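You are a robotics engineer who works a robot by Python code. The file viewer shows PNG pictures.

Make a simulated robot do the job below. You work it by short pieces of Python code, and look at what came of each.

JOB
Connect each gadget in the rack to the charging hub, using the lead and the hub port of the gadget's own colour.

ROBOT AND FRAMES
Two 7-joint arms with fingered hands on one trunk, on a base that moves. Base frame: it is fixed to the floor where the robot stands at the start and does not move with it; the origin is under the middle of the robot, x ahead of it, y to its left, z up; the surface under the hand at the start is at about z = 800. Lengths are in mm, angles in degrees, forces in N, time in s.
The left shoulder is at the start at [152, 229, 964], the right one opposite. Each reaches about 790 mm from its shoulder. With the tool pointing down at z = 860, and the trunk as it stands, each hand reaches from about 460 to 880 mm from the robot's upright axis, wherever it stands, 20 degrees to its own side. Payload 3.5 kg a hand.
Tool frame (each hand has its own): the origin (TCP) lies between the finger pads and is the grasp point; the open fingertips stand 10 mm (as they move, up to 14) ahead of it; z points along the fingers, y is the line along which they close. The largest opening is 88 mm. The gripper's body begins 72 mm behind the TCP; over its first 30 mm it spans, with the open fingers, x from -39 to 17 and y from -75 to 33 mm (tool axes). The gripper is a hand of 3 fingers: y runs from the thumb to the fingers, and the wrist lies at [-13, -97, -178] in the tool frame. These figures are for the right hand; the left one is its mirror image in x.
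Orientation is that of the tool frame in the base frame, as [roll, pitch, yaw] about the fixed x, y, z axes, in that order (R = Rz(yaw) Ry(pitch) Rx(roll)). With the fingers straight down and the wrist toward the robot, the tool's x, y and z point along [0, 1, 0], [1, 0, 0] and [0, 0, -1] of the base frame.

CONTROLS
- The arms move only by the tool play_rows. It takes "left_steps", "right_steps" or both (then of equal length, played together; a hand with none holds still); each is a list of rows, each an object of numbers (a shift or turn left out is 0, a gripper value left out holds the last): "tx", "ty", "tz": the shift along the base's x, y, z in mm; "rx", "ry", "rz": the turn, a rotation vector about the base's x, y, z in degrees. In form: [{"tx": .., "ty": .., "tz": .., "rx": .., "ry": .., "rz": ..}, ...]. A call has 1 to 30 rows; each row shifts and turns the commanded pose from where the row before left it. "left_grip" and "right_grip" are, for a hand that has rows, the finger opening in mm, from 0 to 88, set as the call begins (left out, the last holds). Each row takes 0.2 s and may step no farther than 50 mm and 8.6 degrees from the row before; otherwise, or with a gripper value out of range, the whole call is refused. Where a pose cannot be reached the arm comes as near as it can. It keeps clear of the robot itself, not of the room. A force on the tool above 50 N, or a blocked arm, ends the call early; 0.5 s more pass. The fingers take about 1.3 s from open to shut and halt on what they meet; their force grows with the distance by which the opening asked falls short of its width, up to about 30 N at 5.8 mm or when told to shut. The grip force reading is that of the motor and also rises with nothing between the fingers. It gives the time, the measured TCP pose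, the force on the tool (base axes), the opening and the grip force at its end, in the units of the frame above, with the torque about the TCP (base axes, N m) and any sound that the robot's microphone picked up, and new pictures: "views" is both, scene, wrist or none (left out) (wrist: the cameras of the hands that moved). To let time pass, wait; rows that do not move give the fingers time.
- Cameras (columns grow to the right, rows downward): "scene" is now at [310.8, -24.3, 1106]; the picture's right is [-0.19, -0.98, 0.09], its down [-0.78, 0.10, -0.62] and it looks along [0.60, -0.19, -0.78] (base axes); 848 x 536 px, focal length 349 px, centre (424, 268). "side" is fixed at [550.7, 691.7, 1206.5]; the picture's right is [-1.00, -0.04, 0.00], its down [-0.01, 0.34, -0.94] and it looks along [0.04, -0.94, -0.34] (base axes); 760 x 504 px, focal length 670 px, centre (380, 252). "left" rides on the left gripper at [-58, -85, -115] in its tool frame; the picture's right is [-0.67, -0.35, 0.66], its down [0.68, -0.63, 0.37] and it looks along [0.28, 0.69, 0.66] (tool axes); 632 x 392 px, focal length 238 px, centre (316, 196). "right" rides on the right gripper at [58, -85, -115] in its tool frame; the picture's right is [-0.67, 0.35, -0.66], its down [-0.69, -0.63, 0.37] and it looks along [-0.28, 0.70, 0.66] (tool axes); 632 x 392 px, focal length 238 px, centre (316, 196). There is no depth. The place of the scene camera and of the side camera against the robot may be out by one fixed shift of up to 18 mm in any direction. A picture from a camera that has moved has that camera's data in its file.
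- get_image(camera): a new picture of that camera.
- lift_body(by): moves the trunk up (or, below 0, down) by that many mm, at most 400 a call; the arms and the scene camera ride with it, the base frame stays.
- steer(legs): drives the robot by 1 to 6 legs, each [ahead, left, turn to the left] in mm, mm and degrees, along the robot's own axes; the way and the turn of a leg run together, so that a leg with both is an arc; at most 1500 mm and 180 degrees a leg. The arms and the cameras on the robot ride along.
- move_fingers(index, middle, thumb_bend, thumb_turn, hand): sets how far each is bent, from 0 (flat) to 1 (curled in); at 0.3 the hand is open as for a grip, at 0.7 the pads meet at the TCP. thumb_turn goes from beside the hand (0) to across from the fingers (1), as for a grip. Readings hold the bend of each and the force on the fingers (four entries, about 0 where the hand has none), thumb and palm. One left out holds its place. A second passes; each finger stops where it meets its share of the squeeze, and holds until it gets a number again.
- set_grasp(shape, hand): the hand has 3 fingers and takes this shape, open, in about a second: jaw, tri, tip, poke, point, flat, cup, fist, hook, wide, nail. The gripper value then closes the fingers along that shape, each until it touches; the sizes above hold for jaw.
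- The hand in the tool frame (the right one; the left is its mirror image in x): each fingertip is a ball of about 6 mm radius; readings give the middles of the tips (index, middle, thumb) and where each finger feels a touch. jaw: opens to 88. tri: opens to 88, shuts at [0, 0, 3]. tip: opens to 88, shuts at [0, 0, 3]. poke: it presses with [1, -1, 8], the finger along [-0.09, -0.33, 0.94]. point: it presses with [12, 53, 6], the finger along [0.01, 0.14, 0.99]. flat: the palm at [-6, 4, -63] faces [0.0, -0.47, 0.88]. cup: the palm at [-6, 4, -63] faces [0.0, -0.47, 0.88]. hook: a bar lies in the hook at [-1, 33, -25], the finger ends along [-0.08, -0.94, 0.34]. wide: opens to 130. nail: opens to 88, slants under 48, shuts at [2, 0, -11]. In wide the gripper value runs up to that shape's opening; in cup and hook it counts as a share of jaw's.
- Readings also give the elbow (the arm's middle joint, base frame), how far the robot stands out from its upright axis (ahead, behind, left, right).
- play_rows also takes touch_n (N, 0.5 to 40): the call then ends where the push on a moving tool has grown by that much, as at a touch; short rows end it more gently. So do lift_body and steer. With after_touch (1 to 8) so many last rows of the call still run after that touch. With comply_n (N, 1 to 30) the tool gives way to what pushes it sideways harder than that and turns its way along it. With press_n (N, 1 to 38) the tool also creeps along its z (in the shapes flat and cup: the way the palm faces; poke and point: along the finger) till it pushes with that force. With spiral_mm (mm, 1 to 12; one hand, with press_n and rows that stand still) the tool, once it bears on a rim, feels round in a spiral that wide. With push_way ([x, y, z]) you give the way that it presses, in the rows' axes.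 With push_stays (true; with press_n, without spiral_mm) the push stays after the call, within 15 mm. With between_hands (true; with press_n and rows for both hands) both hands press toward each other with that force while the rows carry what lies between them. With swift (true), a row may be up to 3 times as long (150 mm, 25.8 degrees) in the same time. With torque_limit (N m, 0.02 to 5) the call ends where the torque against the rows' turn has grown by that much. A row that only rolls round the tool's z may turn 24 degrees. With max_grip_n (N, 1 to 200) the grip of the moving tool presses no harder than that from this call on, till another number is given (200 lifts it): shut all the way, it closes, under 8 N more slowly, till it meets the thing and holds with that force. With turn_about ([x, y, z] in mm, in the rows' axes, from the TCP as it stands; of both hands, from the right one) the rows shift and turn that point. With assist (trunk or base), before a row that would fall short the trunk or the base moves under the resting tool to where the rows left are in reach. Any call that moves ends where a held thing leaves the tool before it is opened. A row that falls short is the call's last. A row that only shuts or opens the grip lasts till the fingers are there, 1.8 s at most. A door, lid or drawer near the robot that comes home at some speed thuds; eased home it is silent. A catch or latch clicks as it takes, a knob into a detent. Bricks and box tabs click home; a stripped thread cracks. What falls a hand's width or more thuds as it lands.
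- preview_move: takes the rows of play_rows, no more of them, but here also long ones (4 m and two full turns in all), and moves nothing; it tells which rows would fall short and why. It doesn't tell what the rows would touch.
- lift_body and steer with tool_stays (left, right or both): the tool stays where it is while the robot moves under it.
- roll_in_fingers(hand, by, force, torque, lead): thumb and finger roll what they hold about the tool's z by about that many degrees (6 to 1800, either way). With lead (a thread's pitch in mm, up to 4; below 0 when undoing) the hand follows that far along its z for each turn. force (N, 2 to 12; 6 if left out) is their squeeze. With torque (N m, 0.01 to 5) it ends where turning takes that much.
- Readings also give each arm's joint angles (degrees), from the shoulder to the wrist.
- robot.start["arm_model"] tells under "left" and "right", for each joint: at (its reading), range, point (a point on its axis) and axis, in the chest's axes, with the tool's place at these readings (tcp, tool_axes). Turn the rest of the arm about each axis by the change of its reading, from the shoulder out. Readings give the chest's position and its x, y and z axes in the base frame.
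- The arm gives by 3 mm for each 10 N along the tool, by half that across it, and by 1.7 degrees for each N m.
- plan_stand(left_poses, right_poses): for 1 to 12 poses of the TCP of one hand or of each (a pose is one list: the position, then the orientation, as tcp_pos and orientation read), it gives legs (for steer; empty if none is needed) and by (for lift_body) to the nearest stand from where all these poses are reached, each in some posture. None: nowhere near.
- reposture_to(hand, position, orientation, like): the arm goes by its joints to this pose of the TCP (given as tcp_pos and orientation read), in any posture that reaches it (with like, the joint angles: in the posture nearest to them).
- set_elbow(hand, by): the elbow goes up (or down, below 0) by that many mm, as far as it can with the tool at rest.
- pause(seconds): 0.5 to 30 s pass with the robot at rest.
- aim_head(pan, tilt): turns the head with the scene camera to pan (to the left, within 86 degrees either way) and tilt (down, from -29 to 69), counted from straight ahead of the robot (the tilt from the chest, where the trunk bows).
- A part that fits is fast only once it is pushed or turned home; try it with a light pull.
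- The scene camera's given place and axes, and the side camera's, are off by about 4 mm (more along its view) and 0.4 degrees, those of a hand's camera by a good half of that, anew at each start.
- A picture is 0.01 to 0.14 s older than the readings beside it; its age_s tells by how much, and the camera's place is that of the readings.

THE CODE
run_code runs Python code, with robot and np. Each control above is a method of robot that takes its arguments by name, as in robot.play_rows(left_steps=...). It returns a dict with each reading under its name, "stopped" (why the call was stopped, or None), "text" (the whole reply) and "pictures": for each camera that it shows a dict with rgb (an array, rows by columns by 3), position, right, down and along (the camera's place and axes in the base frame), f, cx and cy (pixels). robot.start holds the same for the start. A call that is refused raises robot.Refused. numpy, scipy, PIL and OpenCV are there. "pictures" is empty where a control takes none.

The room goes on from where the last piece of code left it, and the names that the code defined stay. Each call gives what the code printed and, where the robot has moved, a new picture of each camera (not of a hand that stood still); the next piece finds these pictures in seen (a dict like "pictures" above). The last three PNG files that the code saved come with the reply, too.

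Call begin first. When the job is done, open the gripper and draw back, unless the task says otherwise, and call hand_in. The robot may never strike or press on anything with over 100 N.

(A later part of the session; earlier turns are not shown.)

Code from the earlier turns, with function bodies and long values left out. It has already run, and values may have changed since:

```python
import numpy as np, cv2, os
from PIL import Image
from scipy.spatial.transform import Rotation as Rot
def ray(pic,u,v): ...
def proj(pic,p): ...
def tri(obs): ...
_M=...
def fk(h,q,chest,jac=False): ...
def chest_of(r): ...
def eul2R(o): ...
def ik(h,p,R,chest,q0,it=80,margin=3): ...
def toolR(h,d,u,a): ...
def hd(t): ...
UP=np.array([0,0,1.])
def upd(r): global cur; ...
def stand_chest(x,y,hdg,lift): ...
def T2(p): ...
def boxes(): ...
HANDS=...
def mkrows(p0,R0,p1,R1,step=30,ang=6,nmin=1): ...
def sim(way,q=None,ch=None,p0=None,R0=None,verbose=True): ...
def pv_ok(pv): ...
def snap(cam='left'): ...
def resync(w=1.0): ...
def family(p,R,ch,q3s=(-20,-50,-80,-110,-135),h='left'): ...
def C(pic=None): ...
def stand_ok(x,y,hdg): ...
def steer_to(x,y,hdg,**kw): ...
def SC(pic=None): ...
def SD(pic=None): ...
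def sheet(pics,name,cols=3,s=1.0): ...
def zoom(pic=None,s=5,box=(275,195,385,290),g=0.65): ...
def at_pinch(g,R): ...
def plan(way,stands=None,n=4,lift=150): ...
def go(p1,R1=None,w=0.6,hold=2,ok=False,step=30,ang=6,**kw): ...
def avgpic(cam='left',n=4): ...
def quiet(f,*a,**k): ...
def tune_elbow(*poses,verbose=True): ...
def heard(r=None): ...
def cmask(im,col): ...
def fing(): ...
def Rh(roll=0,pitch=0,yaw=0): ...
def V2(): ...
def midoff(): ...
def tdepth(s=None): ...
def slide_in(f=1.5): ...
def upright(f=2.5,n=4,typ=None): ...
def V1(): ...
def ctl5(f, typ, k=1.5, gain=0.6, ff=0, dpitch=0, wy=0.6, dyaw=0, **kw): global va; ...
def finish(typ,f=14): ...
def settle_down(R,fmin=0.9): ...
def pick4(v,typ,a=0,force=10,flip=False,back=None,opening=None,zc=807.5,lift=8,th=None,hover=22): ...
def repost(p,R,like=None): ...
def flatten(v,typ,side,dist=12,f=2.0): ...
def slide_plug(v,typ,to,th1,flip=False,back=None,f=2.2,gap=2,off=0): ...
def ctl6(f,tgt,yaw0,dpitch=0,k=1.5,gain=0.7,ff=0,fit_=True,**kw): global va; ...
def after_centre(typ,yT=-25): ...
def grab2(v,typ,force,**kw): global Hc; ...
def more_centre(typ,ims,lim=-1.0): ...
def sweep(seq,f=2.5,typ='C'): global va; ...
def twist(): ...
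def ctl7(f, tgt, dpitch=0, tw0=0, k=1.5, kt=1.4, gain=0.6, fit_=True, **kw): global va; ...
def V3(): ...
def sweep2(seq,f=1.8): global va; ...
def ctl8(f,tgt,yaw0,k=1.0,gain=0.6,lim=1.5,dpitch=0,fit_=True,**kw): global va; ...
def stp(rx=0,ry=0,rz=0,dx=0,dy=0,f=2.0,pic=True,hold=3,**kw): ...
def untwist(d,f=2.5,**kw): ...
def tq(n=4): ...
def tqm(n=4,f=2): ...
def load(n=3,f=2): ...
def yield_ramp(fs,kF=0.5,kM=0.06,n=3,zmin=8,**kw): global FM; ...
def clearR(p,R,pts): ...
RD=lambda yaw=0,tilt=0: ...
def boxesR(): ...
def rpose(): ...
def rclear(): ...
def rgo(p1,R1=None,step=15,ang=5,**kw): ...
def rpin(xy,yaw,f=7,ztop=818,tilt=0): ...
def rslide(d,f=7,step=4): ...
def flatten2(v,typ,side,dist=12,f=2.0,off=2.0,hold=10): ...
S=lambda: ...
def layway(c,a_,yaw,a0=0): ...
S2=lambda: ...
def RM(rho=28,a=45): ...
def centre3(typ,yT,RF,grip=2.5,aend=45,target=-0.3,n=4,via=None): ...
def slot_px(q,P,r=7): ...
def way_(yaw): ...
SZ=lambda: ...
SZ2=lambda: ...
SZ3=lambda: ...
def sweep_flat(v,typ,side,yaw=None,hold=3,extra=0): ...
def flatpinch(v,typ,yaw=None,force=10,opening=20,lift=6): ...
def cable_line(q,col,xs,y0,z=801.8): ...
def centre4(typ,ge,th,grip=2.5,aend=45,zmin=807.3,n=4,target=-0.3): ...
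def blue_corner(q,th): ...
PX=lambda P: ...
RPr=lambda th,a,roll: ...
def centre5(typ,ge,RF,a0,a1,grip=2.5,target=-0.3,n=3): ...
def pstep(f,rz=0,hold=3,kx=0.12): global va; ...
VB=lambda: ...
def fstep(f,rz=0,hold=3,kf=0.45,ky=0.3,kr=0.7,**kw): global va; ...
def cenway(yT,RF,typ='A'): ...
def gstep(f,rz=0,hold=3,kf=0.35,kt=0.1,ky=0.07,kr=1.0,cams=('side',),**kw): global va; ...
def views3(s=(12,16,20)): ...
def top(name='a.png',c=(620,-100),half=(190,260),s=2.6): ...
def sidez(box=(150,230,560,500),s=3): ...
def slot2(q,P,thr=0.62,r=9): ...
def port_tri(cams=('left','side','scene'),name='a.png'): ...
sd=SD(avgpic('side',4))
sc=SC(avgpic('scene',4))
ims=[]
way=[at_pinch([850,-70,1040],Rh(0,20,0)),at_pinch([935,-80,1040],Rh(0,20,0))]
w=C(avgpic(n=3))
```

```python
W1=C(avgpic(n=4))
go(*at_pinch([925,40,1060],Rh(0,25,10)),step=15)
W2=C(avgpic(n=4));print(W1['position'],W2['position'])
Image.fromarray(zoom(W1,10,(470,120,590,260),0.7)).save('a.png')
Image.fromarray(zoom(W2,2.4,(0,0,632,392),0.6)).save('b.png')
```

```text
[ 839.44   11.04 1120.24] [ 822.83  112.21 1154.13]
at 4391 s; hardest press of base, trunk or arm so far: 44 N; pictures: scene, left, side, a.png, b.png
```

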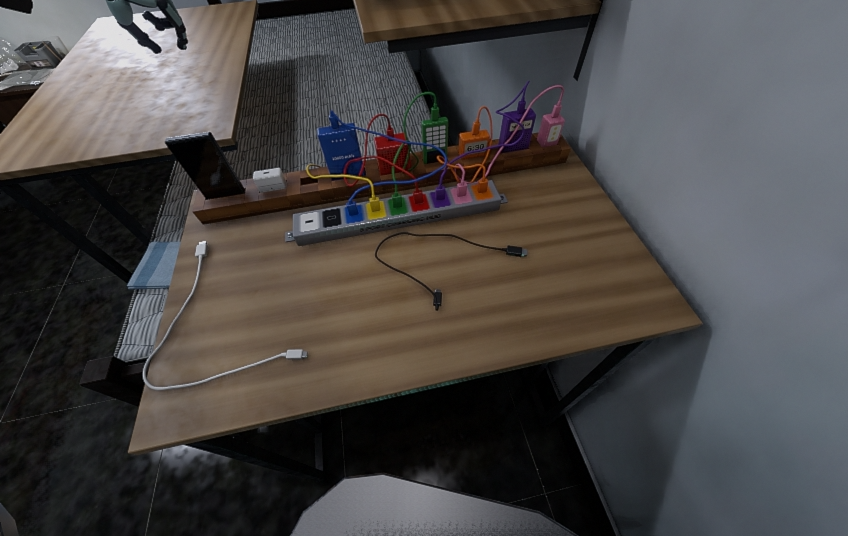

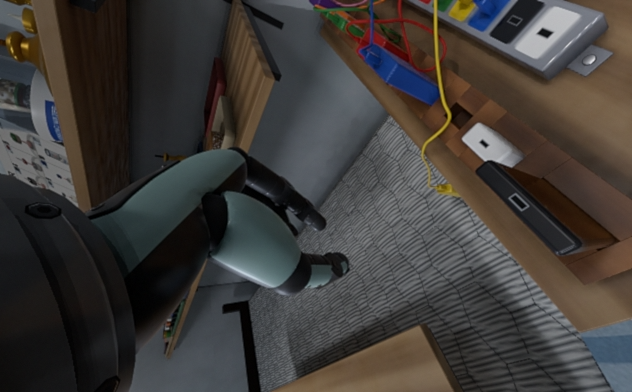

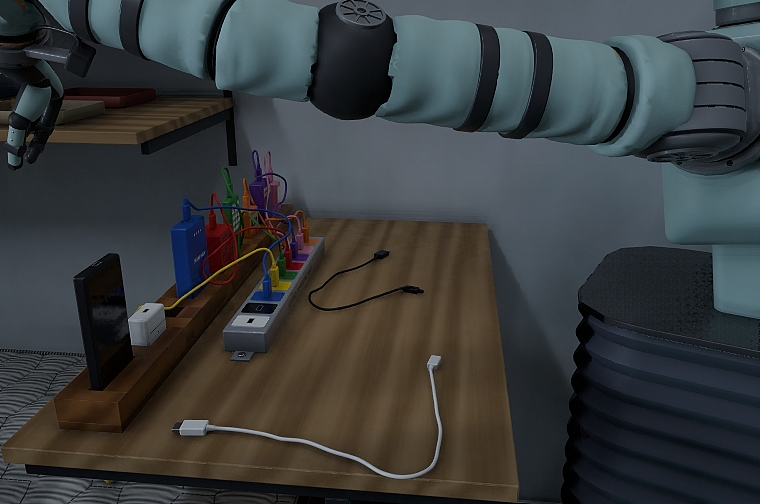

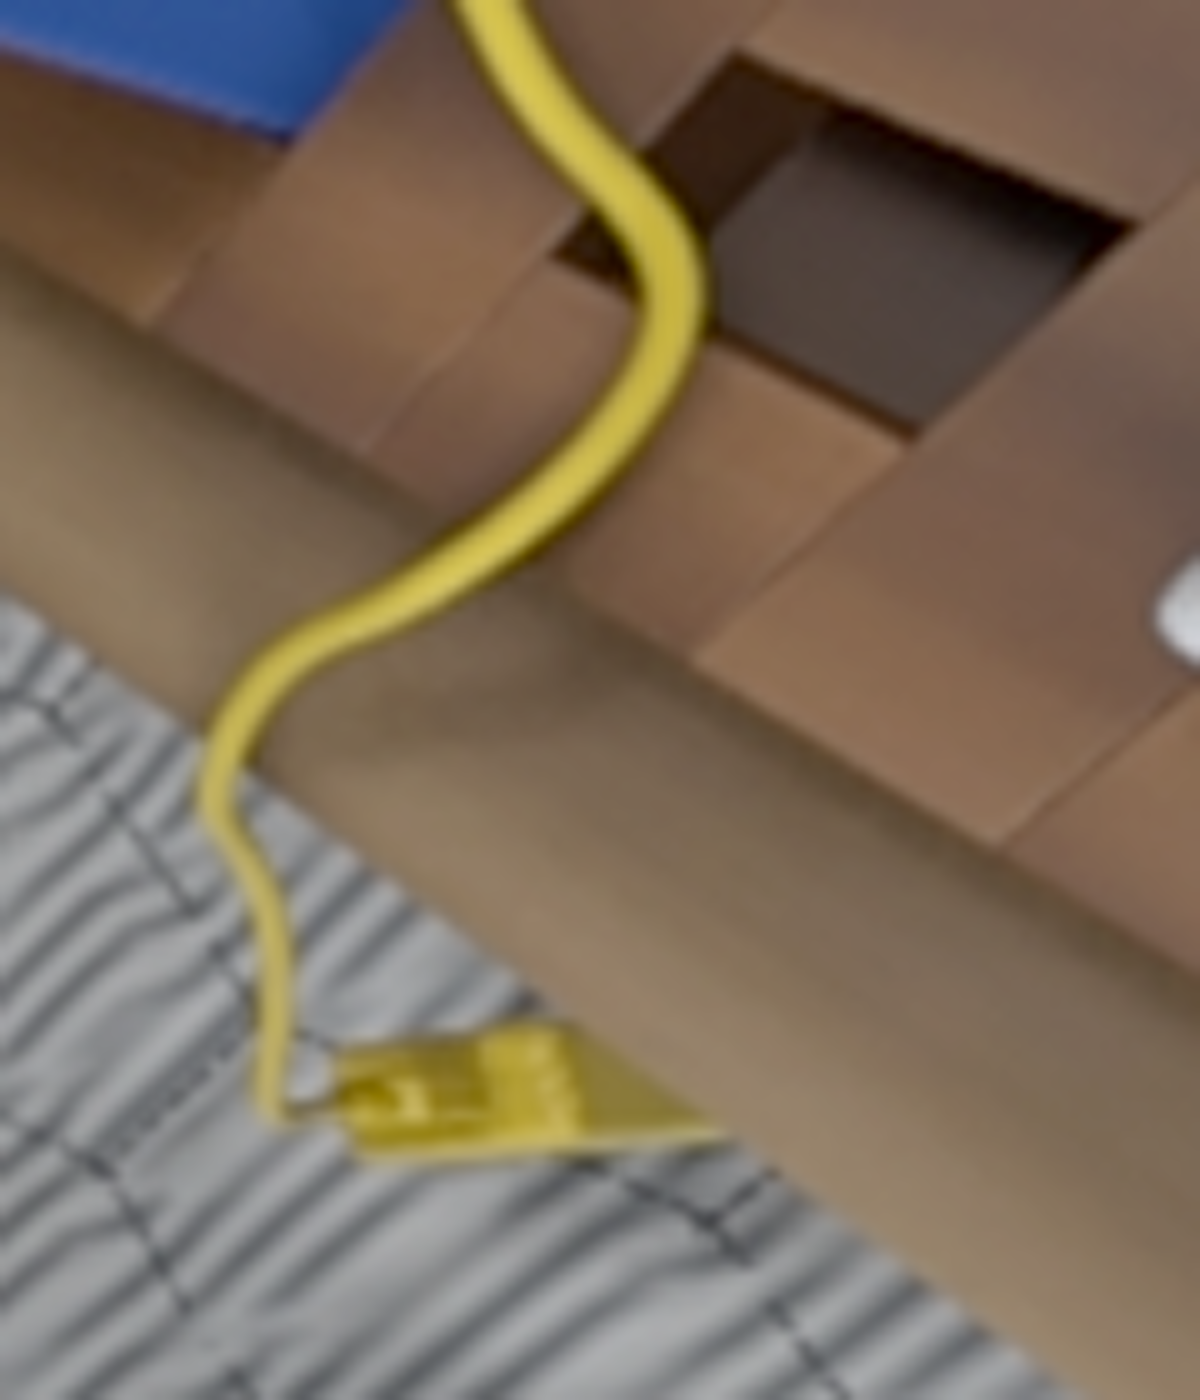

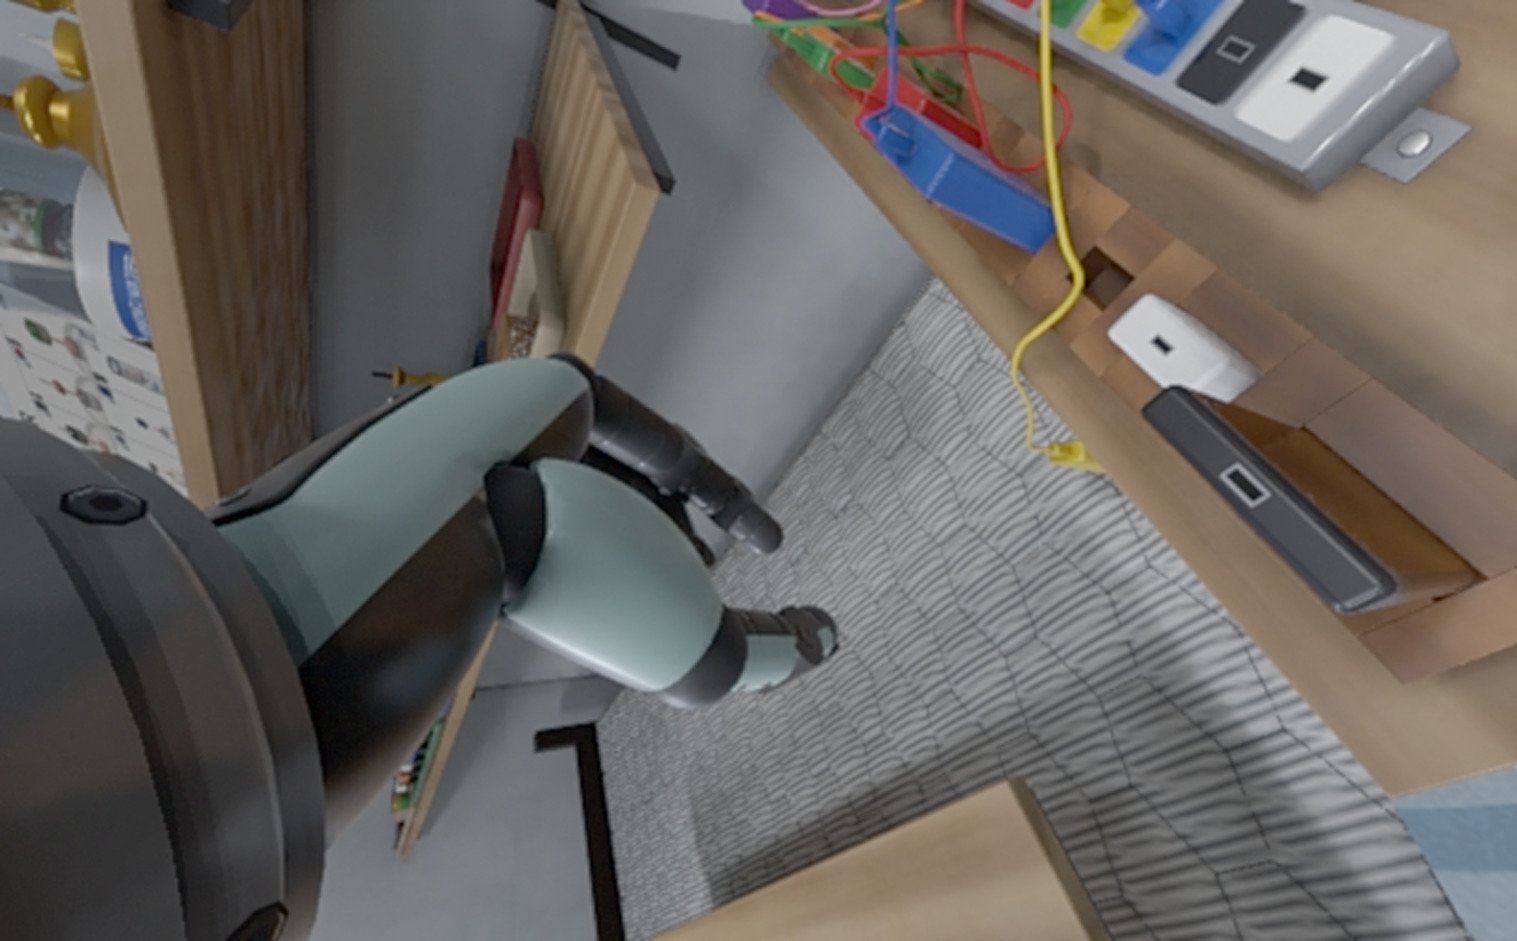

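```python
p,res=tri([(W1,509,230),(W2,440.8,189.6)]);print('plug top',p,res)
p,res=tri([(W1,497.5,231.5),(W2,430,187)]);print('boot kink',p,res)
def onz(q,u,v_,z):
    o,d=ray(q,u,v_);return o+d*(z-o[2])/d[2]
for z in (830,833,836):
    print(z,[T2(onz(W1,*uv,z)).round(1)[:2].tolist() for uv in ((543.5,125),(584,142.5),(561.7,164),(525.3,145.7))])
print('pocket corner',T2(tri([(W1,543.5,125),(W2,1093/2.4,247/2.4)])[0]),T2(tri([(W1,584,142.5),(W2,1135/2.4,276/2.4)])[0]))
print('rack back',T2(onz(W1,539.5,186.5,833)),'table back',T2(onz(W1,495,197,800)),T2(onz(W1,575,258,800)))
# lead: points along it in W1, matched in W2 along the epipolar line
from scipy import ndimage as ndi
def ydist(q):
    m=cmask(q['rgb'],'yellow');return ndi.distance_transform_edt(~m)-0.3*ndi.distance_transform_edt(m)
sdq=SD(avgpic('side',3));scq=SC(avgpic('scene',3))
D2=ydist(W2);D3=ydist(scq)
PT=[(488,5),(493,30),(499,60),(507,90),(519,120),(531,137),(537.5,149),(533,164),(520,174),(507,181),(497,187),(492,197),(494,205),(497.5,215),(497.5,228)]
LEAD=[]
for u,v_ in PT:
    o,d=ray(W1,u,v_);ts=np.arange(230,620,0.5);P=o+ts[:,None]*d;uv=proj(W2,P)
    c=ndi.map_coordinates(D2,[uv[:,1]-0.5,uv[:,0]-0.5],order=1,cval=50)
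    k=c.argmin();LEAD.append(P[k]);print((u,v_),P[k].round(),round(c[k],1))
LEAD=np.array(LEAD);print(np.r_[0,np.cumsum(np.linalg.norm(np.diff(LEAD,axis=0),axis=1))].round())
```

```text
plug top [ 983.94 -127.88  646.28] [array([-0.2,  0.2]), array([ 0.2, -0.1])]
boot kink [ 978.02 -120.78  703.15] [array([ 0., -0.]), array([-0.,  0.])]
830 [[836.4, -50.8], [836.5, -16.9], [857.6, -16.7], [858.0, -50.3]]
833 [[836.4, -49.5], [836.5, -16.0], [857.4, -15.7], [857.8, -49.0]]
836 [[836.4, -48.2], [836.5, -15.1], [857.2, -14.8], [857.6, -47.8]]
pocket corner [837.09 -46.47 839.61] [836.08 -13.2  842.36]
rack back [881.6  -14.81 833.  ] table back [921.  -48.9 800. ] [922.13  38.63 800.  ]
(488, 5) [ 757. -191.  886.] -0.7
(493, 30) [ 774. -176.  882.] -0.9
(499, 60) [ 794. -161.  871.] -0.9
(507, 90) [ 814. -144.  860.] -0.6
(519, 120) [ 833. -127.  843.] -0.6
(531, 137) [ 843. -109.  842.] -0.7
(537.5, 149) [850. -99. 840.] -0.9
(533, 164) [862. -90. 848.] -0.5
(520, 174) [875. -94. 845.] -0.6
(507, 181) [ 887. -103.  837.] -0.6
(497, 187) [ 899. -111.  826.] -0.6
(492, 197) [ 916. -117.  804.] 1.1
(494, 205) [ 915. -100.  830.] 5.5
(497.5, 215) [1000. -188.  556.] 4.2
(497.5, 228) [1021. -171.  557.] 0.1
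[  0.  23.  50.  79. 110. 130. 143. 159. 173. 190. 207. 236. 267. 567. 593.]
at 4391 s; hardest press of base, trunk or arm so far: 44 N; pictures: none, as the robot has not moved
```

```python
go(*at_pinch([720,20,1060],Rh(0,20,0)),step=20)
print(HANDS);print({k:robot.start[k] for k in ('right_tcp_pos','right_orientation','right_joint angles','right_elbow')})
print([ (j['range']) for j in robot.start['arm_model']['right']['joints']] if 'joints' in robot.start['arm_model']['right'] else robot.start['arm_model']['right'])
```

```text
[([13, -97, -178], 48), ([13, -70, -140], 42), ([12, -45, -108], 32), ([-58, -85, -115], 26), ([5, -5, -85], 24), ([5, 20, -72], 20), ([0, -35, -70], 22), ([0, -32, -45], 12), ([0, 38, -35], 11), ([8, 22, -30], 10), ([8, 0, -30], 9), ([0, -25, -18], 9), ([0, 28, -12], 9)]
{'right_tcp_pos': [397.7, -392.7, 1060.6], 'right_orientation': [-180.0, -0.1, 89.9], 'right_joint angles': [83.6, 147.1, -28.6, 112.9, 158.7, -89.2, 40.3], 'right_elbow': [41.9, -448.7, 1116.7]}
{'at': [83.64, 147.12, -28.62, 112.9, 158.69, -89.22, 40.28], 'range': [[-66.0, 170.0], [-23.0, 147.0], [-147.0, 147.0], [2.0, 144.0], [-164.0, 164.0], [-164.0, 164.0], [-172.0, 172.0]], 'point': [[35.9, -172.0, 0.2], [55.6, -234.2, 17.2], [-2.1, -298.4, 43.7], [-123.7, -449.6, 131.0], [-74.1, -447.8, 213.1], [56.4, -402.4, 349.9], [104.9, -402.5, 324.0]], 'axis': [[-0.0016, -0.9551, 0.2964], [-0.1072, -0.2946, -0.9496], [-0.6394, -0.711, 0.2927], [-0.617, 0.7016, 0.3564], [0.6714, 0.2332, 0.7035], [0.7044, -0.6613, 0.2579], [0.8819, -0.0007, -0.4714]], 'slides': [False, False, False, False, False, False, False], 'tcp': [219.1, -389.9, 229.3], 'tool_axes': [[0.0009, 1.0, 0.0001], [0.9072, -0.0009, 0.4207], [0.4207, -0.0003, -0.9072]]}
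at 4394 s; hardest press of base, trunk or arm so far: 44 N; pictures: scene, left, side
```

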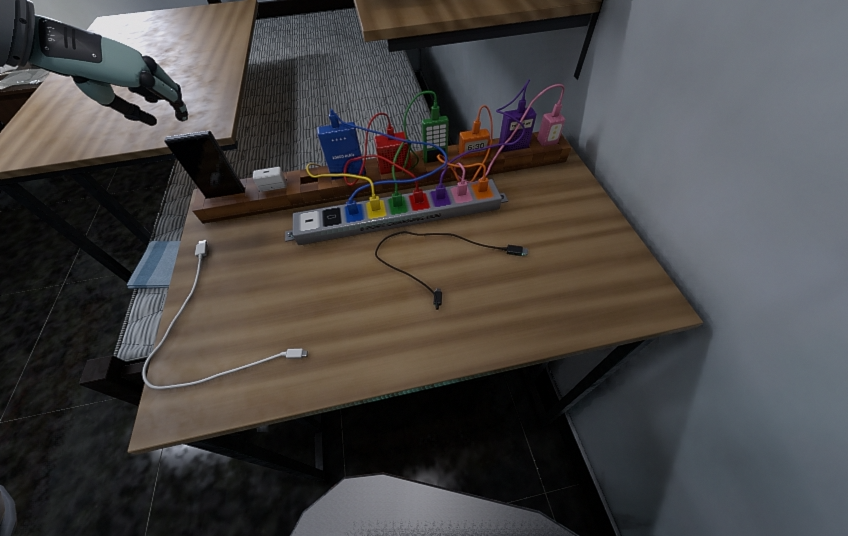

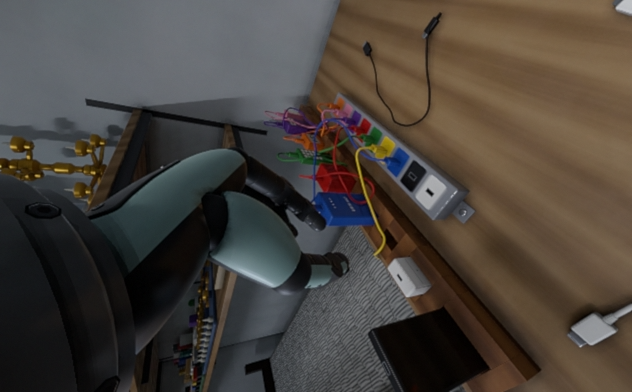

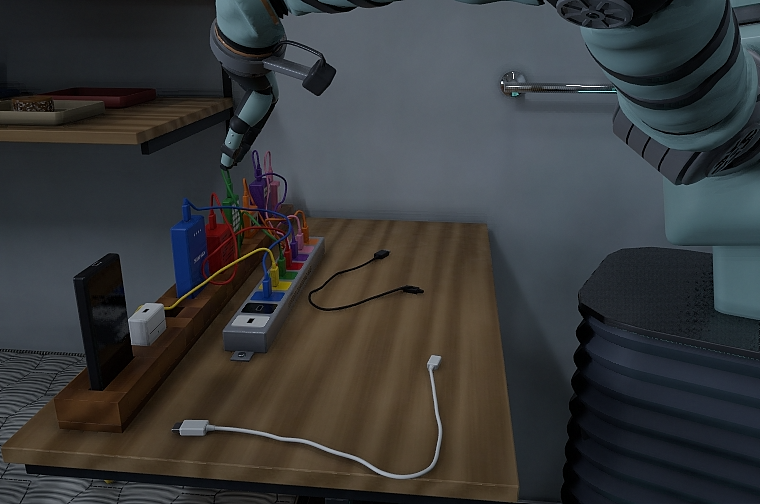

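```python
W3=C(avgpic(n=3));sdq=SD(avgpic('side',3));scq=SC(avgpic('scene',3))
def carve(colr,pics,lo,hi,tol=1.3,step=2.0,miss=0):
    g=np.stack(np.meshgrid(*[np.arange(a,b,step) for a,b in zip(lo,hi)],indexing='ij'),-1).reshape(-1,3);bad=np.zeros(len(g),int)
    for q in pics:
        D=ndi.distance_transform_edt(~cmask(q['rgb'],colr));uv=proj(q,g);H,W=D.shape
        ins=(uv[:,0]>0)&(uv[:,0]<W-1)&(uv[:,1]>0)&(uv[:,1]<H-1)
        d=ndi.map_coordinates(D,[uv[:,1]-0.5,uv[:,0]-0.5],order=1,cval=0);bad+=(ins&(d>tol))
    return g[bad<=miss]
PC={c:carve(c,[W1,W2,W3,sdq,scq],(690,-350,838),(832,-80,1000),tol=1.6) for c in ('red','blue','yellow','green')}
def plot3(PC,name='a.png',lo=(680,-360,790),hi=(930,-40,1010),s=3):
    cols=dict(red=(255,40,40),blue=(60,110,255),yellow=(255,230,0),green=(0,200,0),k=(255,255,255),m=(255,0,255));out=[]
    for a,b in ((1,0),(1,2)):
        im=np.zeros((int((hi[b]-lo[b])*s),int((hi[a]-lo[a])*s),3),np.uint8)
        for t in range(int(lo[a]//20*20),hi[a],20): cv2.line(im,(int((hi[a]-t)*s),0),(int((hi[a]-t)*s),2000),(50,50,50),1);cv2.putText(im,str(t),(int((hi[a]-t)*s)-15,12),0,0.4,(200,200,200),1)
        for t in range(int(lo[b]//20*20),hi[b],20): cv2.line(im,(0,int((hi[b]-t)*s)),(2000,int((hi[b]-t)*s)),(50,50,50),1);cv2.putText(im,str(t),(0,int((hi[b]-t)*s)),0,0.4,(200,200,200),1)
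        for c,P in PC.items():
            for p in P: cv2.circle(im,(int((hi[a]-p[a])*s),int((hi[b]-p[b])*s)),2,cols[c],-1)
        out.append(im)
    sheet(out,name,1)
plot3(PC);print({c:len(P) for c,P in PC.items()},cur['left_joint angles'],cur['left_elbow'])
```

```text
{'red': 11586, 'blue': 7528, 'yellow': 2590, 'green': 3819} [44.0, 116.2, -32.1, 108.2, 148.1, -53.1, -53.3] [433.7, 300.8, 1241.2]
at 4394 s; hardest press of base, trunk or arm so far: 44 N; pictures: a.png
```

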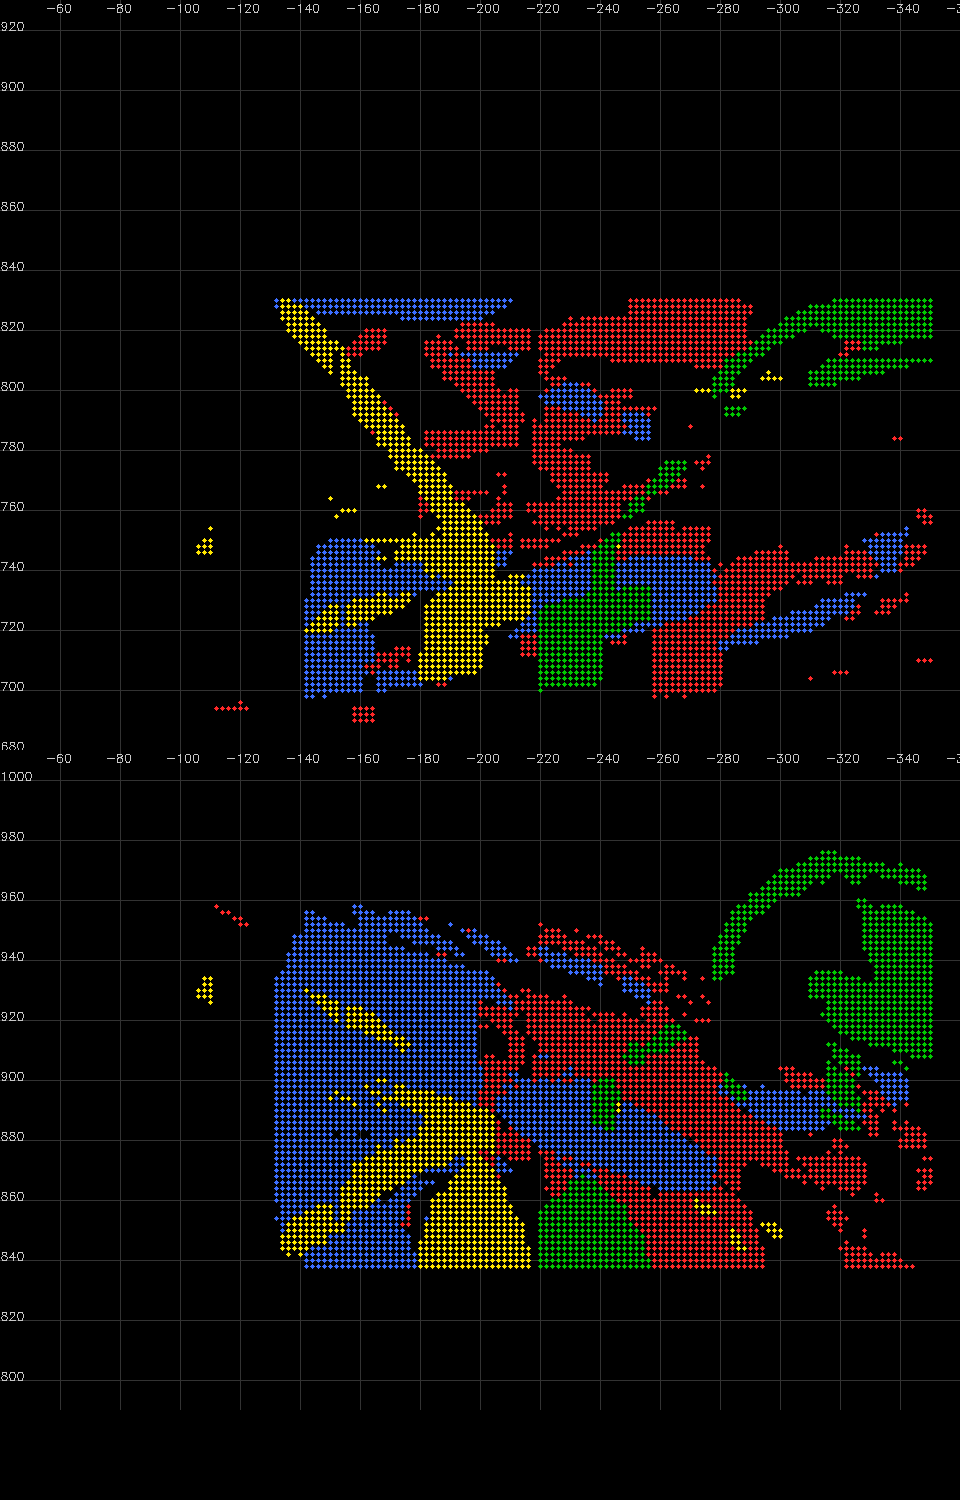

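```python
RPR=lambda th,a=0: toolR('right',hd(th),UP,a)
def clearR(p,R,pts=None,skip=('yellow',)):
    sp=[(p+R@(np.array(c,float)*[-1,1,1]),rad,'h%d'%i) for i,(c,rad) in enumerate(HANDS)]
    if pts is not None:
        for t in np.linspace(0,1,6):
            sp.append((pts[1]+(pts[3]-pts[1])*t,62,'upper'));sp.append((pts[3]+(pts[5]-pts[3])*t,55,'fore'))
    Cc=T2(np.array([s[0] for s in sp]));rad=np.array([s[1] for s in sp]);bestd=(1e9,)
    for n,lo,hi in boxes():
        if n in skip: continue
        d=np.linalg.norm(np.maximum(0,np.maximum(np.array(lo)-Cc,Cc-np.array(hi))),axis=1)-rad;i=d.argmin()
        if d[i]<bestd[0]: bestd=(round(float(d[i]),1),n,sp[i][2])
    return bestd
def poseR(): return np.array(cur['right_tcp_pos'],float),eul2R(cur['right_orientation'])
def simR(way,q,ch,p0,R0,verbose=True):
    q=np.array(q,float);m=_M['right'];tot=(1e9,);emax=0;mg=99
    for p1,R1 in way:
        worst=(1e9,)
        for row in mkrows(p0,R0,p1,R1,30,8):
            p0=p0+np.array([row['tx'],row['ty'],row['tz']]);R0=Rot.from_rotvec(np.radians([row['rx'],row['ry'],row['rz']])).as_matrix()@R0
            q,e,pts=ik('right',p0,R0,ch,q,it=30);emax=max(emax,e);c=clearR(p0,R0,pts)
            if c[0]<worst[0]: worst=c
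            mg=min(mg,np.min(np.minimum(q-m['rg'][:,0],m['rg'][:,1]-q)))
        if worst[0]<tot[0]: tot=worst
        if verbose: print('  ',p0.round(),'q',q.round(),'err',round(emax,1),'elb',pts[3].round(),worst)
    return q,emax,tot,mg
wayR=[at_pinch([700,-230,1000],RPR(215,-30)),at_pinch([768,-181,878],RPR(221,-30)),at_pinch([780,-110,935],RPR(215,-25)),at_pinch([675,-95,938],RPR(190,-25)),at_pinch([680,-120,1060],RPR(150,-60))]
wayL=[at_pinch([800,-80,960],Rh(0,30,0)),at_pinch([835,-95,860],Rh(0,30,0)),at_pinch([940,-100,920],Rh(0,10,0)),at_pinch([940,-100,1080],Rh(0,10,0)),at_pinch([843,-95,1125],Rh(0,15,0)),at_pinch([720,-100,1130],Rh(0,15,0))]
print(_M['left']['rg'].tolist(),_M['right']['rg'].tolist())
for st_ in [(120,-60,0),(120,-60,-10),(150,-20,-10),(150,-40,0),(150,-100,-10),(150,-100,0)]:
    ch=stand_chest(*st_,150);print(st_,stand_ok(*st_))
    o=plan(wayL,stands=[st_],n=1)
    for mg,q,pts in family(*wayR[0],ch,q3s=(-30,-60,-90),h='right'):
        if mg<5: continue
        qe,e,tot,m2=simR(wayR[1:],q,ch,*wayR[0],verbose=False);print('    R',q.round(),pts[3].round(),'err',round(e,1),tot,round(m2))
```

```text
[[-66.0, 170.0], [-23.0, 147.0], [-147.0, 147.0], [2.0, 144.0], [-164.0, 164.0], [-164.0, 164.0], [-172.0, 172.0]] [[-66.0, 170.0], [-23.0, 147.0], [-147.0, 147.0], [2.0, 144.0], [-164.0, 164.0], [-164.0, 164.0], [-172.0, 172.0]]
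(120, -60, 0) True
    R [  70.   50.  -30.   76. -106.  106.   48.] [ 443. -462. 1063.] err 27.8 (29.9, 'red', 'h11') 3
    R [  70.   50.  -30.   76.  141. -106.  -65.] [ 443. -462. 1063.] err 0.3 (29.9, 'red', 'h11') 22
    R [ 83.  62. -60.  77. -76.  86.  48.] [ 436. -485. 1133.] err 27.8 (29.9, 'red', 'h11') 3
    R [ 83.  62. -60.  77. 154. -86. -82.] [ 436. -484. 1133.] err 0.3 (29.9, 'red', 'h11') 10
    R [101.  65. -90.  77. -51.  75.  41.] [ 433. -478. 1195.] err 0.3 (29.9, 'red', 'h11') 3
(120, -60, -10) True
    R [  79.   32.  -30.   60. -118.  114.   38.] [ 429. -425. 1068.] err 270.5 (29.9, 'red', 'h11') 3
    R [  79.   32.  -30.   60.  137. -114.  -67.] [ 429. -425. 1068.] err 294.3 (29.9, 'red', 'h11') 3
    R [ 90.  43. -60.  61. -83.  94.  41.] [ 422. -452. 1126.] err 154.8 (29.9, 'red', 'h11') 3
    R [ 90.  43. -60.  61. 154. -94. -83.] [ 423. -452. 1126.] err 225.4 (29.9, 'red', 'h11') 3
    R [104.  46. -90.  61. -52.  82.  35.] [ 419. -448. 1186.] err 223.5 (29.9, 'red', 'h11') 3
(150, -20, -10) True
    R [  74.   41.  -30.   70. -113.  114.   39.] [ 433. -429. 1060.] err 23.5 (29.9, 'red', 'h11') 3
    R [  74.   41.  -30.   70.  142. -114.  -66.] [ 433. -429. 1059.] err 4.8 (29.9, 'red', 'h11') 9
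    R [ 86.  52. -60.  71. -79.  93.  42.] [ 423. -455. 1128.] err 23.5 (29.9, 'red', 'h11') 3
    R [ 86.  52. -60.  71. 156. -93. -83.] [ 423. -455. 1128.] err 4.8 (29.9, 'red', 'h11') 5
    R [102.  56. -90.  71. -52.  81.  34.] [ 420. -449. 1192.] err 4.1 (29.9, 'red', 'h11') 3
(150, -40, 0) True
    R [  65.   57.  -30.   85. -100.  103.   51.] [ 448. -475. 1065.] err 30.5 (29.9, 'red', 'h11') 3
    R [  65.   57.  -30.   85.  144. -102.  -65.] [ 448. -475. 1065.] err 0.1 (29.9, 'red', 'h11') 16
    R [ 81.  69. -60.  86. -72.  83.  50.] [ 439. -493. 1140.] err 30.5 (29.9, 'red', 'h11') 3
    R [ 81.  69. -60.  86. 155. -83. -82.] [ 439. -493. 1140.] err 0.3 (29.9, 'red', 'h11') 10
    R [100.  73. -90.  86. -51.  72.  42.] [ 437. -485. 1200.] err 0.3 (29.9, 'red', 'h11') 3
(150, -100, -10) True
    R [  76.   32.  -30.   73. -117.  109.   50.] [ 452. -468. 1048.] err 28.9 (29.9, 'red', 'h11') 3
    R [  76.   32.  -30.   73.  133. -109.  -60.] [ 452. -468. 1048.] err 15.8 (29.9, 'red', 'h11') 9
    R [ 88.  45. -60.  74. -81.  85.  54.] [ 447. -502. 1123.] err 17.9 (29.9, 'red', 'h11') 3
    R [ 88.  45. -60.  74. 148. -85. -77.] [ 447. -502. 1123.] err 60.3 (29.9, 'red', 'h11') 3
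    R [105.  49. -90.  74. -50.  71.  45.] [ 442. -497. 1196.] err 19.5 (29.9, 'red', 'h11') 3
(150, -100, 0) True
    R [  67.   50.  -30.   87. -106.  100.   59.] [ 470. -502. 1052.] err 35.3 (29.9, 'red', 'h11') 3
    R [  67.   50.  -30.   87.  136. -100.  -59.] [ 470. -502. 1052.] err 0.1 (29.9, 'red', 'h11') 24
    R [ 83.  63. -60.  88. -76.  78.  60.] [ 463. -528. 1134.] err 35.3 (23.2, 'rail', 'upper') 3
    R [ 83.  63. -60.  88. 149. -78. -76.] [ 463. -528. 1134.] err 0.3 (23.2, 'rail', 'upper') 17
    R [102.  67. -90.  88. -51.  65.  51.] [ 459. -520. 1202.] err 0.3 (29.9, 'red', 'h11') 3
at 4394 s; hardest press of base, trunk or arm so far: 44 N; pictures: none, as the robot has not moved
```

```python
wayR=[at_pinch([700,-230,1000],RPR(215,-30)),at_pinch([768,-181,878],RPR(221,-30)),at_pinch([780,-110,935],RPR(215,-25)),at_pinch([675,-95,938],RPR(200,-25)),at_pinch([650,-220,1000],RPR(190,-30))]
wayL=[at_pinch([800,-80,960],Rh(0,25,0)),at_pinch([835,-95,860],Rh(0,25,0)),at_pinch([850,-90,900],Rh(0,15,0)),at_pinch([940,-100,920],Rh(0,0,0)),at_pinch([940,-100,1080],Rh(0,0,0)),at_pinch([843,-95,1125],Rh(0,5,0)),at_pinch([740,-100,1130],Rh(0,5,0))]
res=[]
for lift in (20,70,120):
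  for st_ in [(130,-60,0),(130,-60,-10),(150,-20,-10),(150,-60,-5),(150,-100,-10),(150,-100,0),(150,-40,-18)]:
    if not stand_ok(*st_): continue
    ch=stand_chest(*st_,lift)
    o=quiet(plan,wayL,stands=[st_],n=1,lift=lift)
    if not o: continue
    o=[t for t in o]
    best=None
    for mg,q,pts in family(*wayR[0],ch,q3s=(-30,-60),h='right'):
        if mg<5 or q[5]>0: continue
        qe,e,tot,m2=simR(wayR[1:],q,ch,*wayR[0],verbose=False)
        if e<1 and (best is None or m2>best[0]): best=(round(m2),q.round(),pts[3].round(),tot)
    print(lift,st_,'L',o[0][0],o[0][2],'R',best)
```

```text
20 (150, -100, -10) L 36 [ 103.   63.  -45.   89. -107.   90.  114.] R (17, array([ 103.,   44.,  -30.,   83.,  150., -114.,  -38.]), array([ 521., -498.,  980.]), (29.9, 'red', 'h11'))
20 (150, -40, -18) L 38 [ 101.   68.  -45.   94. -108.   88.  123.] R (13, array([ 107.,   37.,  -30.,   71.,  154., -123.,  -43.]), array([ 484., -451.,  988.]), (29.9, 'red', 'h11'))
70 (150, -100, -10) L 48 [  91.   58.  -45.   86. -109.   84.  112.] R (24, array([  91.,   41.,  -30.,   82.,  143., -111.,  -46.]), array([ 495., -493., 1003.]), (25.2, 'rail', 'upper'))
70 (150, -40, -18) L 48 [ 89.  64. -45.  92. 116. -82. -12.] R None
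120 (150, -100, -10) L 42 [ 81.  52. -45.  81. 114. -79. -27.] R None
120 (150, -40, -18) L 54 [ 79.  57. -45.  87. 110. -77. -19.] R None
at 4394 s; hardest press of base, trunk or arm so far: 44 N; pictures: none, as the robot has not moved
```

```python
go(*at_pinch([700,-20,1060],Rh(0,0,0)),step=20);tune_elbow(at_pinch([700,-20,1060],Rh(0,0,0)))
steer_to(40,-20,-5)
r=upd(robot.lift_body(by=240));resync();print(r['stopped'],r['chest position'],r['left_tcp_pos'],r['right_tcp_pos'],r['right_orientation'],r['right_joint angles'],r['right_elbow'])
ch=chest_of(cur);p0,R0=poseR();print(R0.round(2))
for mg,q,pts in family(*at_pinch([560,-260,1100],RPR(200,-45)),ch,q3s=(-10,-30,-60),h='right'): print(round(mg),q.round(),pts[3].round())
```

```text
elbow: q3 -90 score 30 dz -70 [ 94 118 -82 130 100 -32 -33] 1226
steer None [41.5, -19.5, -5.4] [496.0, 259.0, 596.0, 367.0]
None [14.8, -16.3, 1364.7] [551.4, 290.7, 1300.3] [66.8, -315.4, 585.6] [-139.6, 1.3, 58.6] [1.8, 7.7, 0.1, 11.0, 31.7, -20.9, 5.6] [62.0, -305.8, 1068.4]
[[ 0.52  0.64 -0.56]
 [ 0.85 -0.41  0.32]
 [-0.02 -0.65 -0.76]]
41 [  32.   33.  -10.   82. -123.   91.   38.] [ 203. -416. 1169.]
53 [ 32.  33. -10.  82. 111. -91. -88.] [ 203. -416. 1169.]
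62 [ 37.  47. -30.  82. -98.  71.  44.] [ 204. -464. 1219.]
43 [ 37.  47. -30.  82. 121. -71. -96.] [ 204. -464. 1219.]
61 [ 52.  59. -60.  83. -65.  51.  41.] [ 219. -492. 1296.]
23 [  52.   59.  -60.   83.  141.  -51. -113.] [ 219. -492. 1297.]
at 4404 s; hardest press of base, trunk or arm so far: 44 N; pictures: scene, right, left, side
```

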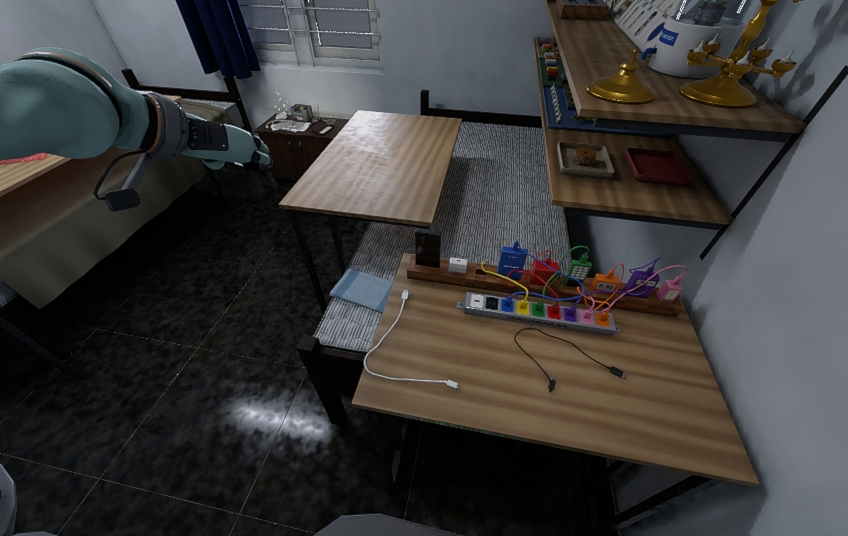

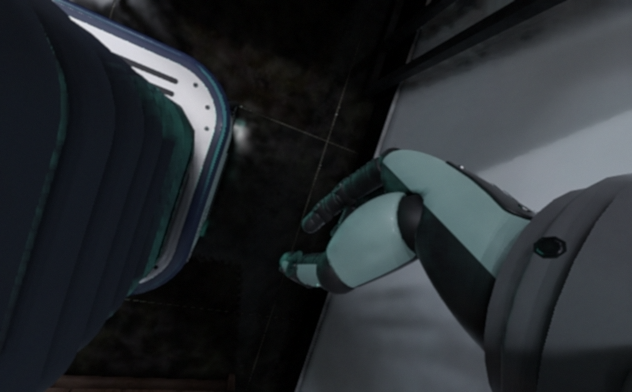

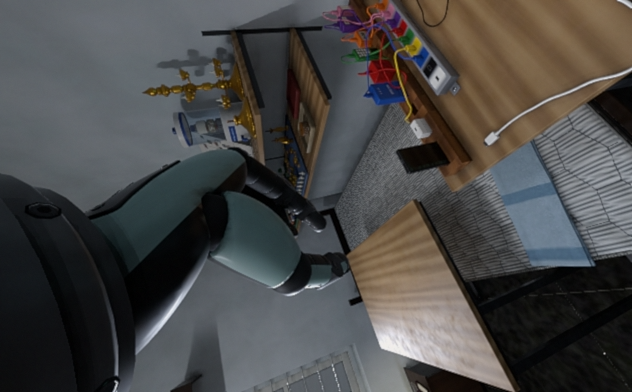

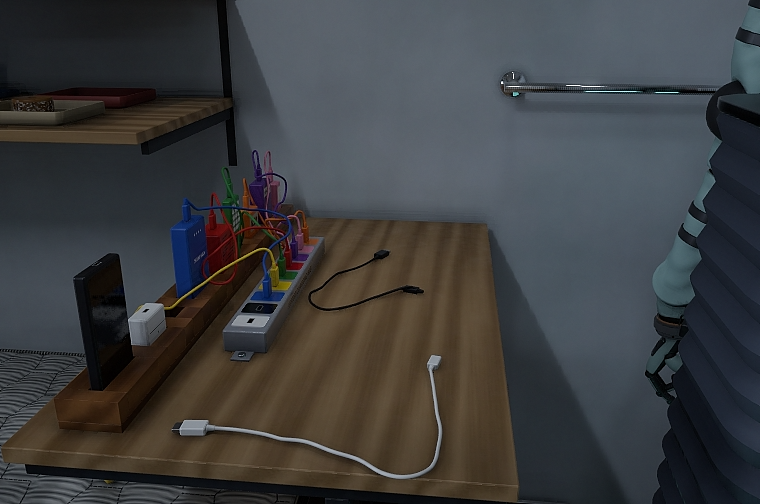

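```python
CMR=list(poseR())
def moveR(p1,R1=None,step=30,ang=6,hold=0,check=True,**kw):
    p0,R0=CMR;R1=R0 if R1 is None else R1
    rows=mkrows(p0,R0,p1,R1,step,ang)+[{'tx':0}]*hold
    for i in range(0,len(rows),30):
        rr=rows[i:i+30]
        if check:
            pv=robot.preview_move(right_steps=rr)
            if not pv_ok(pv): raise RuntimeError('preview: '+pv['text'][:600])
        r=upd(robot.play_rows(right_steps=rr,**kw))
        if r['stopped']: print('STOPPED',r['stopped']);CMR[:]=poseR();return r
    CMR[:]=[np.array(p1,float),R1];return r
def stR(tag=''):
    p,R,pts=fk('right',cur['right_joint angles'],chest_of(cur));c=clearR(*poseR(),pts)
    print(tag,'R',cur['right_tcp_pos'],'dev',(poseR()[0]-CMR[0]).round(1),'q',np.round(cur['right_joint angles']).astype(int),'elb',np.round(cur['right_elbow']),c,'F',cur.get('right_mean force') or cur['right_ft_force'],'w',cur['right_width'],heard());return c
Q=np.array([cur['right_joint angles'],[-15,12,-5,55,50,-35,-10],[-22,18,-12,105,80,-50,-40],[0,30,-22,120,105,-62,-70],[37,47,-30,90,121,-71,-96]])
WP=[]
for a,b in zip(Q[:-1],Q[1:]):
    for t in (0.33,0.67,1):
        q=a+(b-a)*t;p,R,pts=fk('right',q,ch);WP.append((p,R));print(q.round(),p.round(),pts[3].round(),clearR(p,R,pts))
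print();_=simR(WP,cur['right_joint angles'],ch,*poseR())
```

```text
[ -4.   9.  -2.  26.  38. -26.   0.] [  96. -325.  594.] [  31. -307. 1067.] (154.6, 'rail', 'upper')
[ -9.  11.  -3.  40.  44. -30.  -5.] [ 127. -324.  613.] [  -1. -310. 1069.] (148.9, 'rail', 'upper')
[-15.  12.  -5.  55.  50. -35. -10.] [ 153. -314.  644.] [ -32. -312. 1073.] (144.3, 'rail', 'upper')
[-17.  14.  -7.  72.  60. -40. -20.] [ 225. -289.  705.] [ -46. -319. 1078.] (128.6, 'table', 'h5')
[-20.  16. -10.  88.  70. -45. -30.] [ 278. -248.  789.] [ -60. -326. 1083.] (89.7, 'table', 'h8')
[-22.  18. -12. 105.  80. -50. -40.] [ 303. -197.  886.] [ -74. -333. 1089.] (120.8, 'rail', 'upper')
[-15.  22. -15. 110.  88. -54. -50.] [ 340. -166.  950.] [ -36. -357. 1086.] (98.9, 'rail', 'upper')
[ -7.  26. -19. 115.  97. -58. -60.] [ 357. -133. 1016.] [   3. -381. 1090.] (78.3, 'rail', 'upper')
[  0.  30. -22. 120. 105. -62. -70.] [ 355. -103. 1075.] [  41. -402. 1099.] (60.3, 'rail', 'upper')
[ 12.  36. -25. 110. 110. -65. -79.] [ 410. -132. 1068.] [ 103. -428. 1126.] (39.5, 'rail', 'upper')
[ 25.  41. -27. 100. 116. -68. -87.] [ 476. -174. 1084.] [ 159. -450. 1168.] (39.2, 'rail', 'upper')
[ 37.  47. -30.  90. 121. -71. -96.] [ 541. -225. 1128.] [ 202. -465. 1220.] (68.8, 'rail', 'upper')

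   [  96. -325.  594.] q [ -4.   9.   1.  26.  36. -26.  -0.] err 0.3 elb [  31. -305. 1066.] (156.2, 'rail', 'upper')
   [ 127. -324.  613.] q [-10.  10.  -1.  41.  43. -31.  -6.] err 0.3 elb [  -1. -306. 1068.] (152.7, 'rail', 'upper')
   [ 153. -314.  644.] q [-15.  11.  -3.  55.  50. -36. -11.] err 0.3 elb [ -32. -308. 1072.] (148.9, 'rail', 'upper')
   [ 225. -289.  705.] q [-17.  14.  -7.  72.  60. -40. -20.] err 0.3 elb [ -46. -319. 1078.] (128.6, 'table', 'h5')
   [ 278. -248.  789.] q [-19.  18. -12.  89.  70. -43. -29.] err 0.3 elb [ -60. -335. 1085.] (89.7, 'table', 'h8')
   [ 303. -197.  886.] q [-21.  22. -15. 105.  80. -45. -39.] err 0.3 elb [ -71. -352. 1094.] (97.3, 'table', 'h8')
   [ 340. -166.  950.] q [-14.  25. -18. 110.  88. -50. -50.] err 0.3 elb [ -33. -374. 1092.] (82.9, 'rail', 'upper')
   [ 357. -133. 1016.] q [ -7.  28. -20. 115.  97. -56. -60.] err 0.3 elb [   6. -390. 1094.] (69.7, 'rail', 'upper')
   [ 355. -103. 1075.] q [ -0.  30. -22. 120. 105. -62. -70.] err 0.3 elb [  41. -401. 1099.] (61.1, 'rail', 'upper')
   [ 410. -132. 1068.] q [ 11.  32. -22. 110. 109. -69. -77.] err 0.3 elb [  99. -415. 1116.] (51.4, 'rail', 'upper')
   [ 476. -174. 1084.] q [ 22.  35. -20. 100. 113. -77. -84.] err 0.3 elb [ 153. -427. 1145.] (47.5, 'rail', 'upper')
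   [ 541. -225. 1128.] q [ 33.  38. -18.  90. 115. -83. -90.] err 0.3 elb [ 200. -437. 1185.] (50.0, 'rail', 'upper')
at 4404 s; hardest press of base, trunk or arm so far: 44 N; pictures: none, as the robot has not moved
```

```python
CMR[:]=poseR()
for i,(p,R) in enumerate(WP):
    r=moveR(p,R,step=25,ang=5,views='none')
    c=stR(str(i))
    if r['stopped'] or c[0]<25: break
```

```text
0 R [94.8, -326.6, 595.6] dev [-1.3 -1.8  1.8] q [ -5   9   0  28  35 -27   2] elb [  24. -307. 1064.] (155.1, 'rail', 'upper') F [-0.2, -1.0, 0.5] w 19.2 []
1 R [125.1, -327.0, 612.9] dev [-1.8 -2.7 -0.4] q [-10  12  -7  41  45 -29  -2] elb [  -4. -316. 1073.] (143.3, 'rail', 'upper') F [-0.7, -0.4, -0.1] w 19.2 []
2 R [149.3, -314.7, 642.0] dev [-4.  -0.5 -1.8] q [-16  14  -9  56  50 -32  -7] elb [ -37. -324. 1078.] (134.8, 'rail', 'upper') F [0.3, -0.8, -0.2] w 19.2 []
3 R [222.9, -292.6, 706.1] dev [-2.6 -3.3  0.7] q [-17  19 -14  72  60 -35 -15] elb [ -48. -343. 1083.] (113.1, 'rail', 'upper') F [0.5, -0.5, 0.2] w 19.2 []
4 R [276.6, -248.1, 789.7] dev [-1.8 -0.3  0.5] q [-19  24 -18  89  69 -36 -25] elb [ -56. -363. 1096.] (91.5, 'table', 'h8') F [0.0, -0.4, 0.0] w 19.2 []
5 R [301.3, -196.9, 886.6] dev [-1.4  0.6  0.5] q [-19  29 -22 106  79 -36 -37] elb [ -63. -389. 1110.] (68.2, 'rail', 'upper') F [0.7, -0.9, 0.1] w 19.2 []
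6 R [338.9, -169.3, 949.5] dev [-1.  -2.9 -0.8] q [-12  33 -24 111  89 -40 -50] elb [ -23. -411. 1112.] (48.3, 'rail', 'upper') F [-0.6, -0.2, 0.6] w 19.2 []
7 R [354.9, -136.4, 1016.8] dev [-2.3 -3.1  0.8] q [ -5  35 -26 116  98 -46 -62] elb [  15. -421. 1112.] (39.2, 'rail', 'upper') F [-0.3, -0.6, 0.3] w 19.2 []
8 R [354.3, -103.3, 1074.7] dev [-0.6  0.  -0.8] q [  2  36 -27 121 105 -53 -72] elb [  53. -427. 1115.] (34.6, 'rail', 'upper') F [1.1, -0.7, 0.5] w 19.2 []
9 R [410.3, -133.6, 1067.6] dev [ 0.3 -1.9 -0.3] q [ 12  38 -26 111 111 -62 -79] elb [ 104. -438. 1132.] (31.8, 'rail', 'upper') F [-0.7, -0.2, 0.6] w 19.2 []
10 R [473.1, -176.7, 1085.6] dev [-2.6 -2.6  1.4] q [ 23  40 -25 102 115 -70 -86] elb [ 156. -446. 1163.] (37.2, 'rail', 'upper') F [0.0, 0.3, 0.5] w 19.2 []
11 R [540.1, -225.6, 1129.6] dev [-0.9 -0.9  1.5] q [ 34  43 -23  92 118 -77 -92] elb [ 195. -457. 1200.] (59.7, 'rail', 'upper') F [-0.3, -0.4, 0.6] w 19.2 []
at 4421 s; hardest press of base, trunk or arm so far: 44 N; pictures: scene, right, side
```

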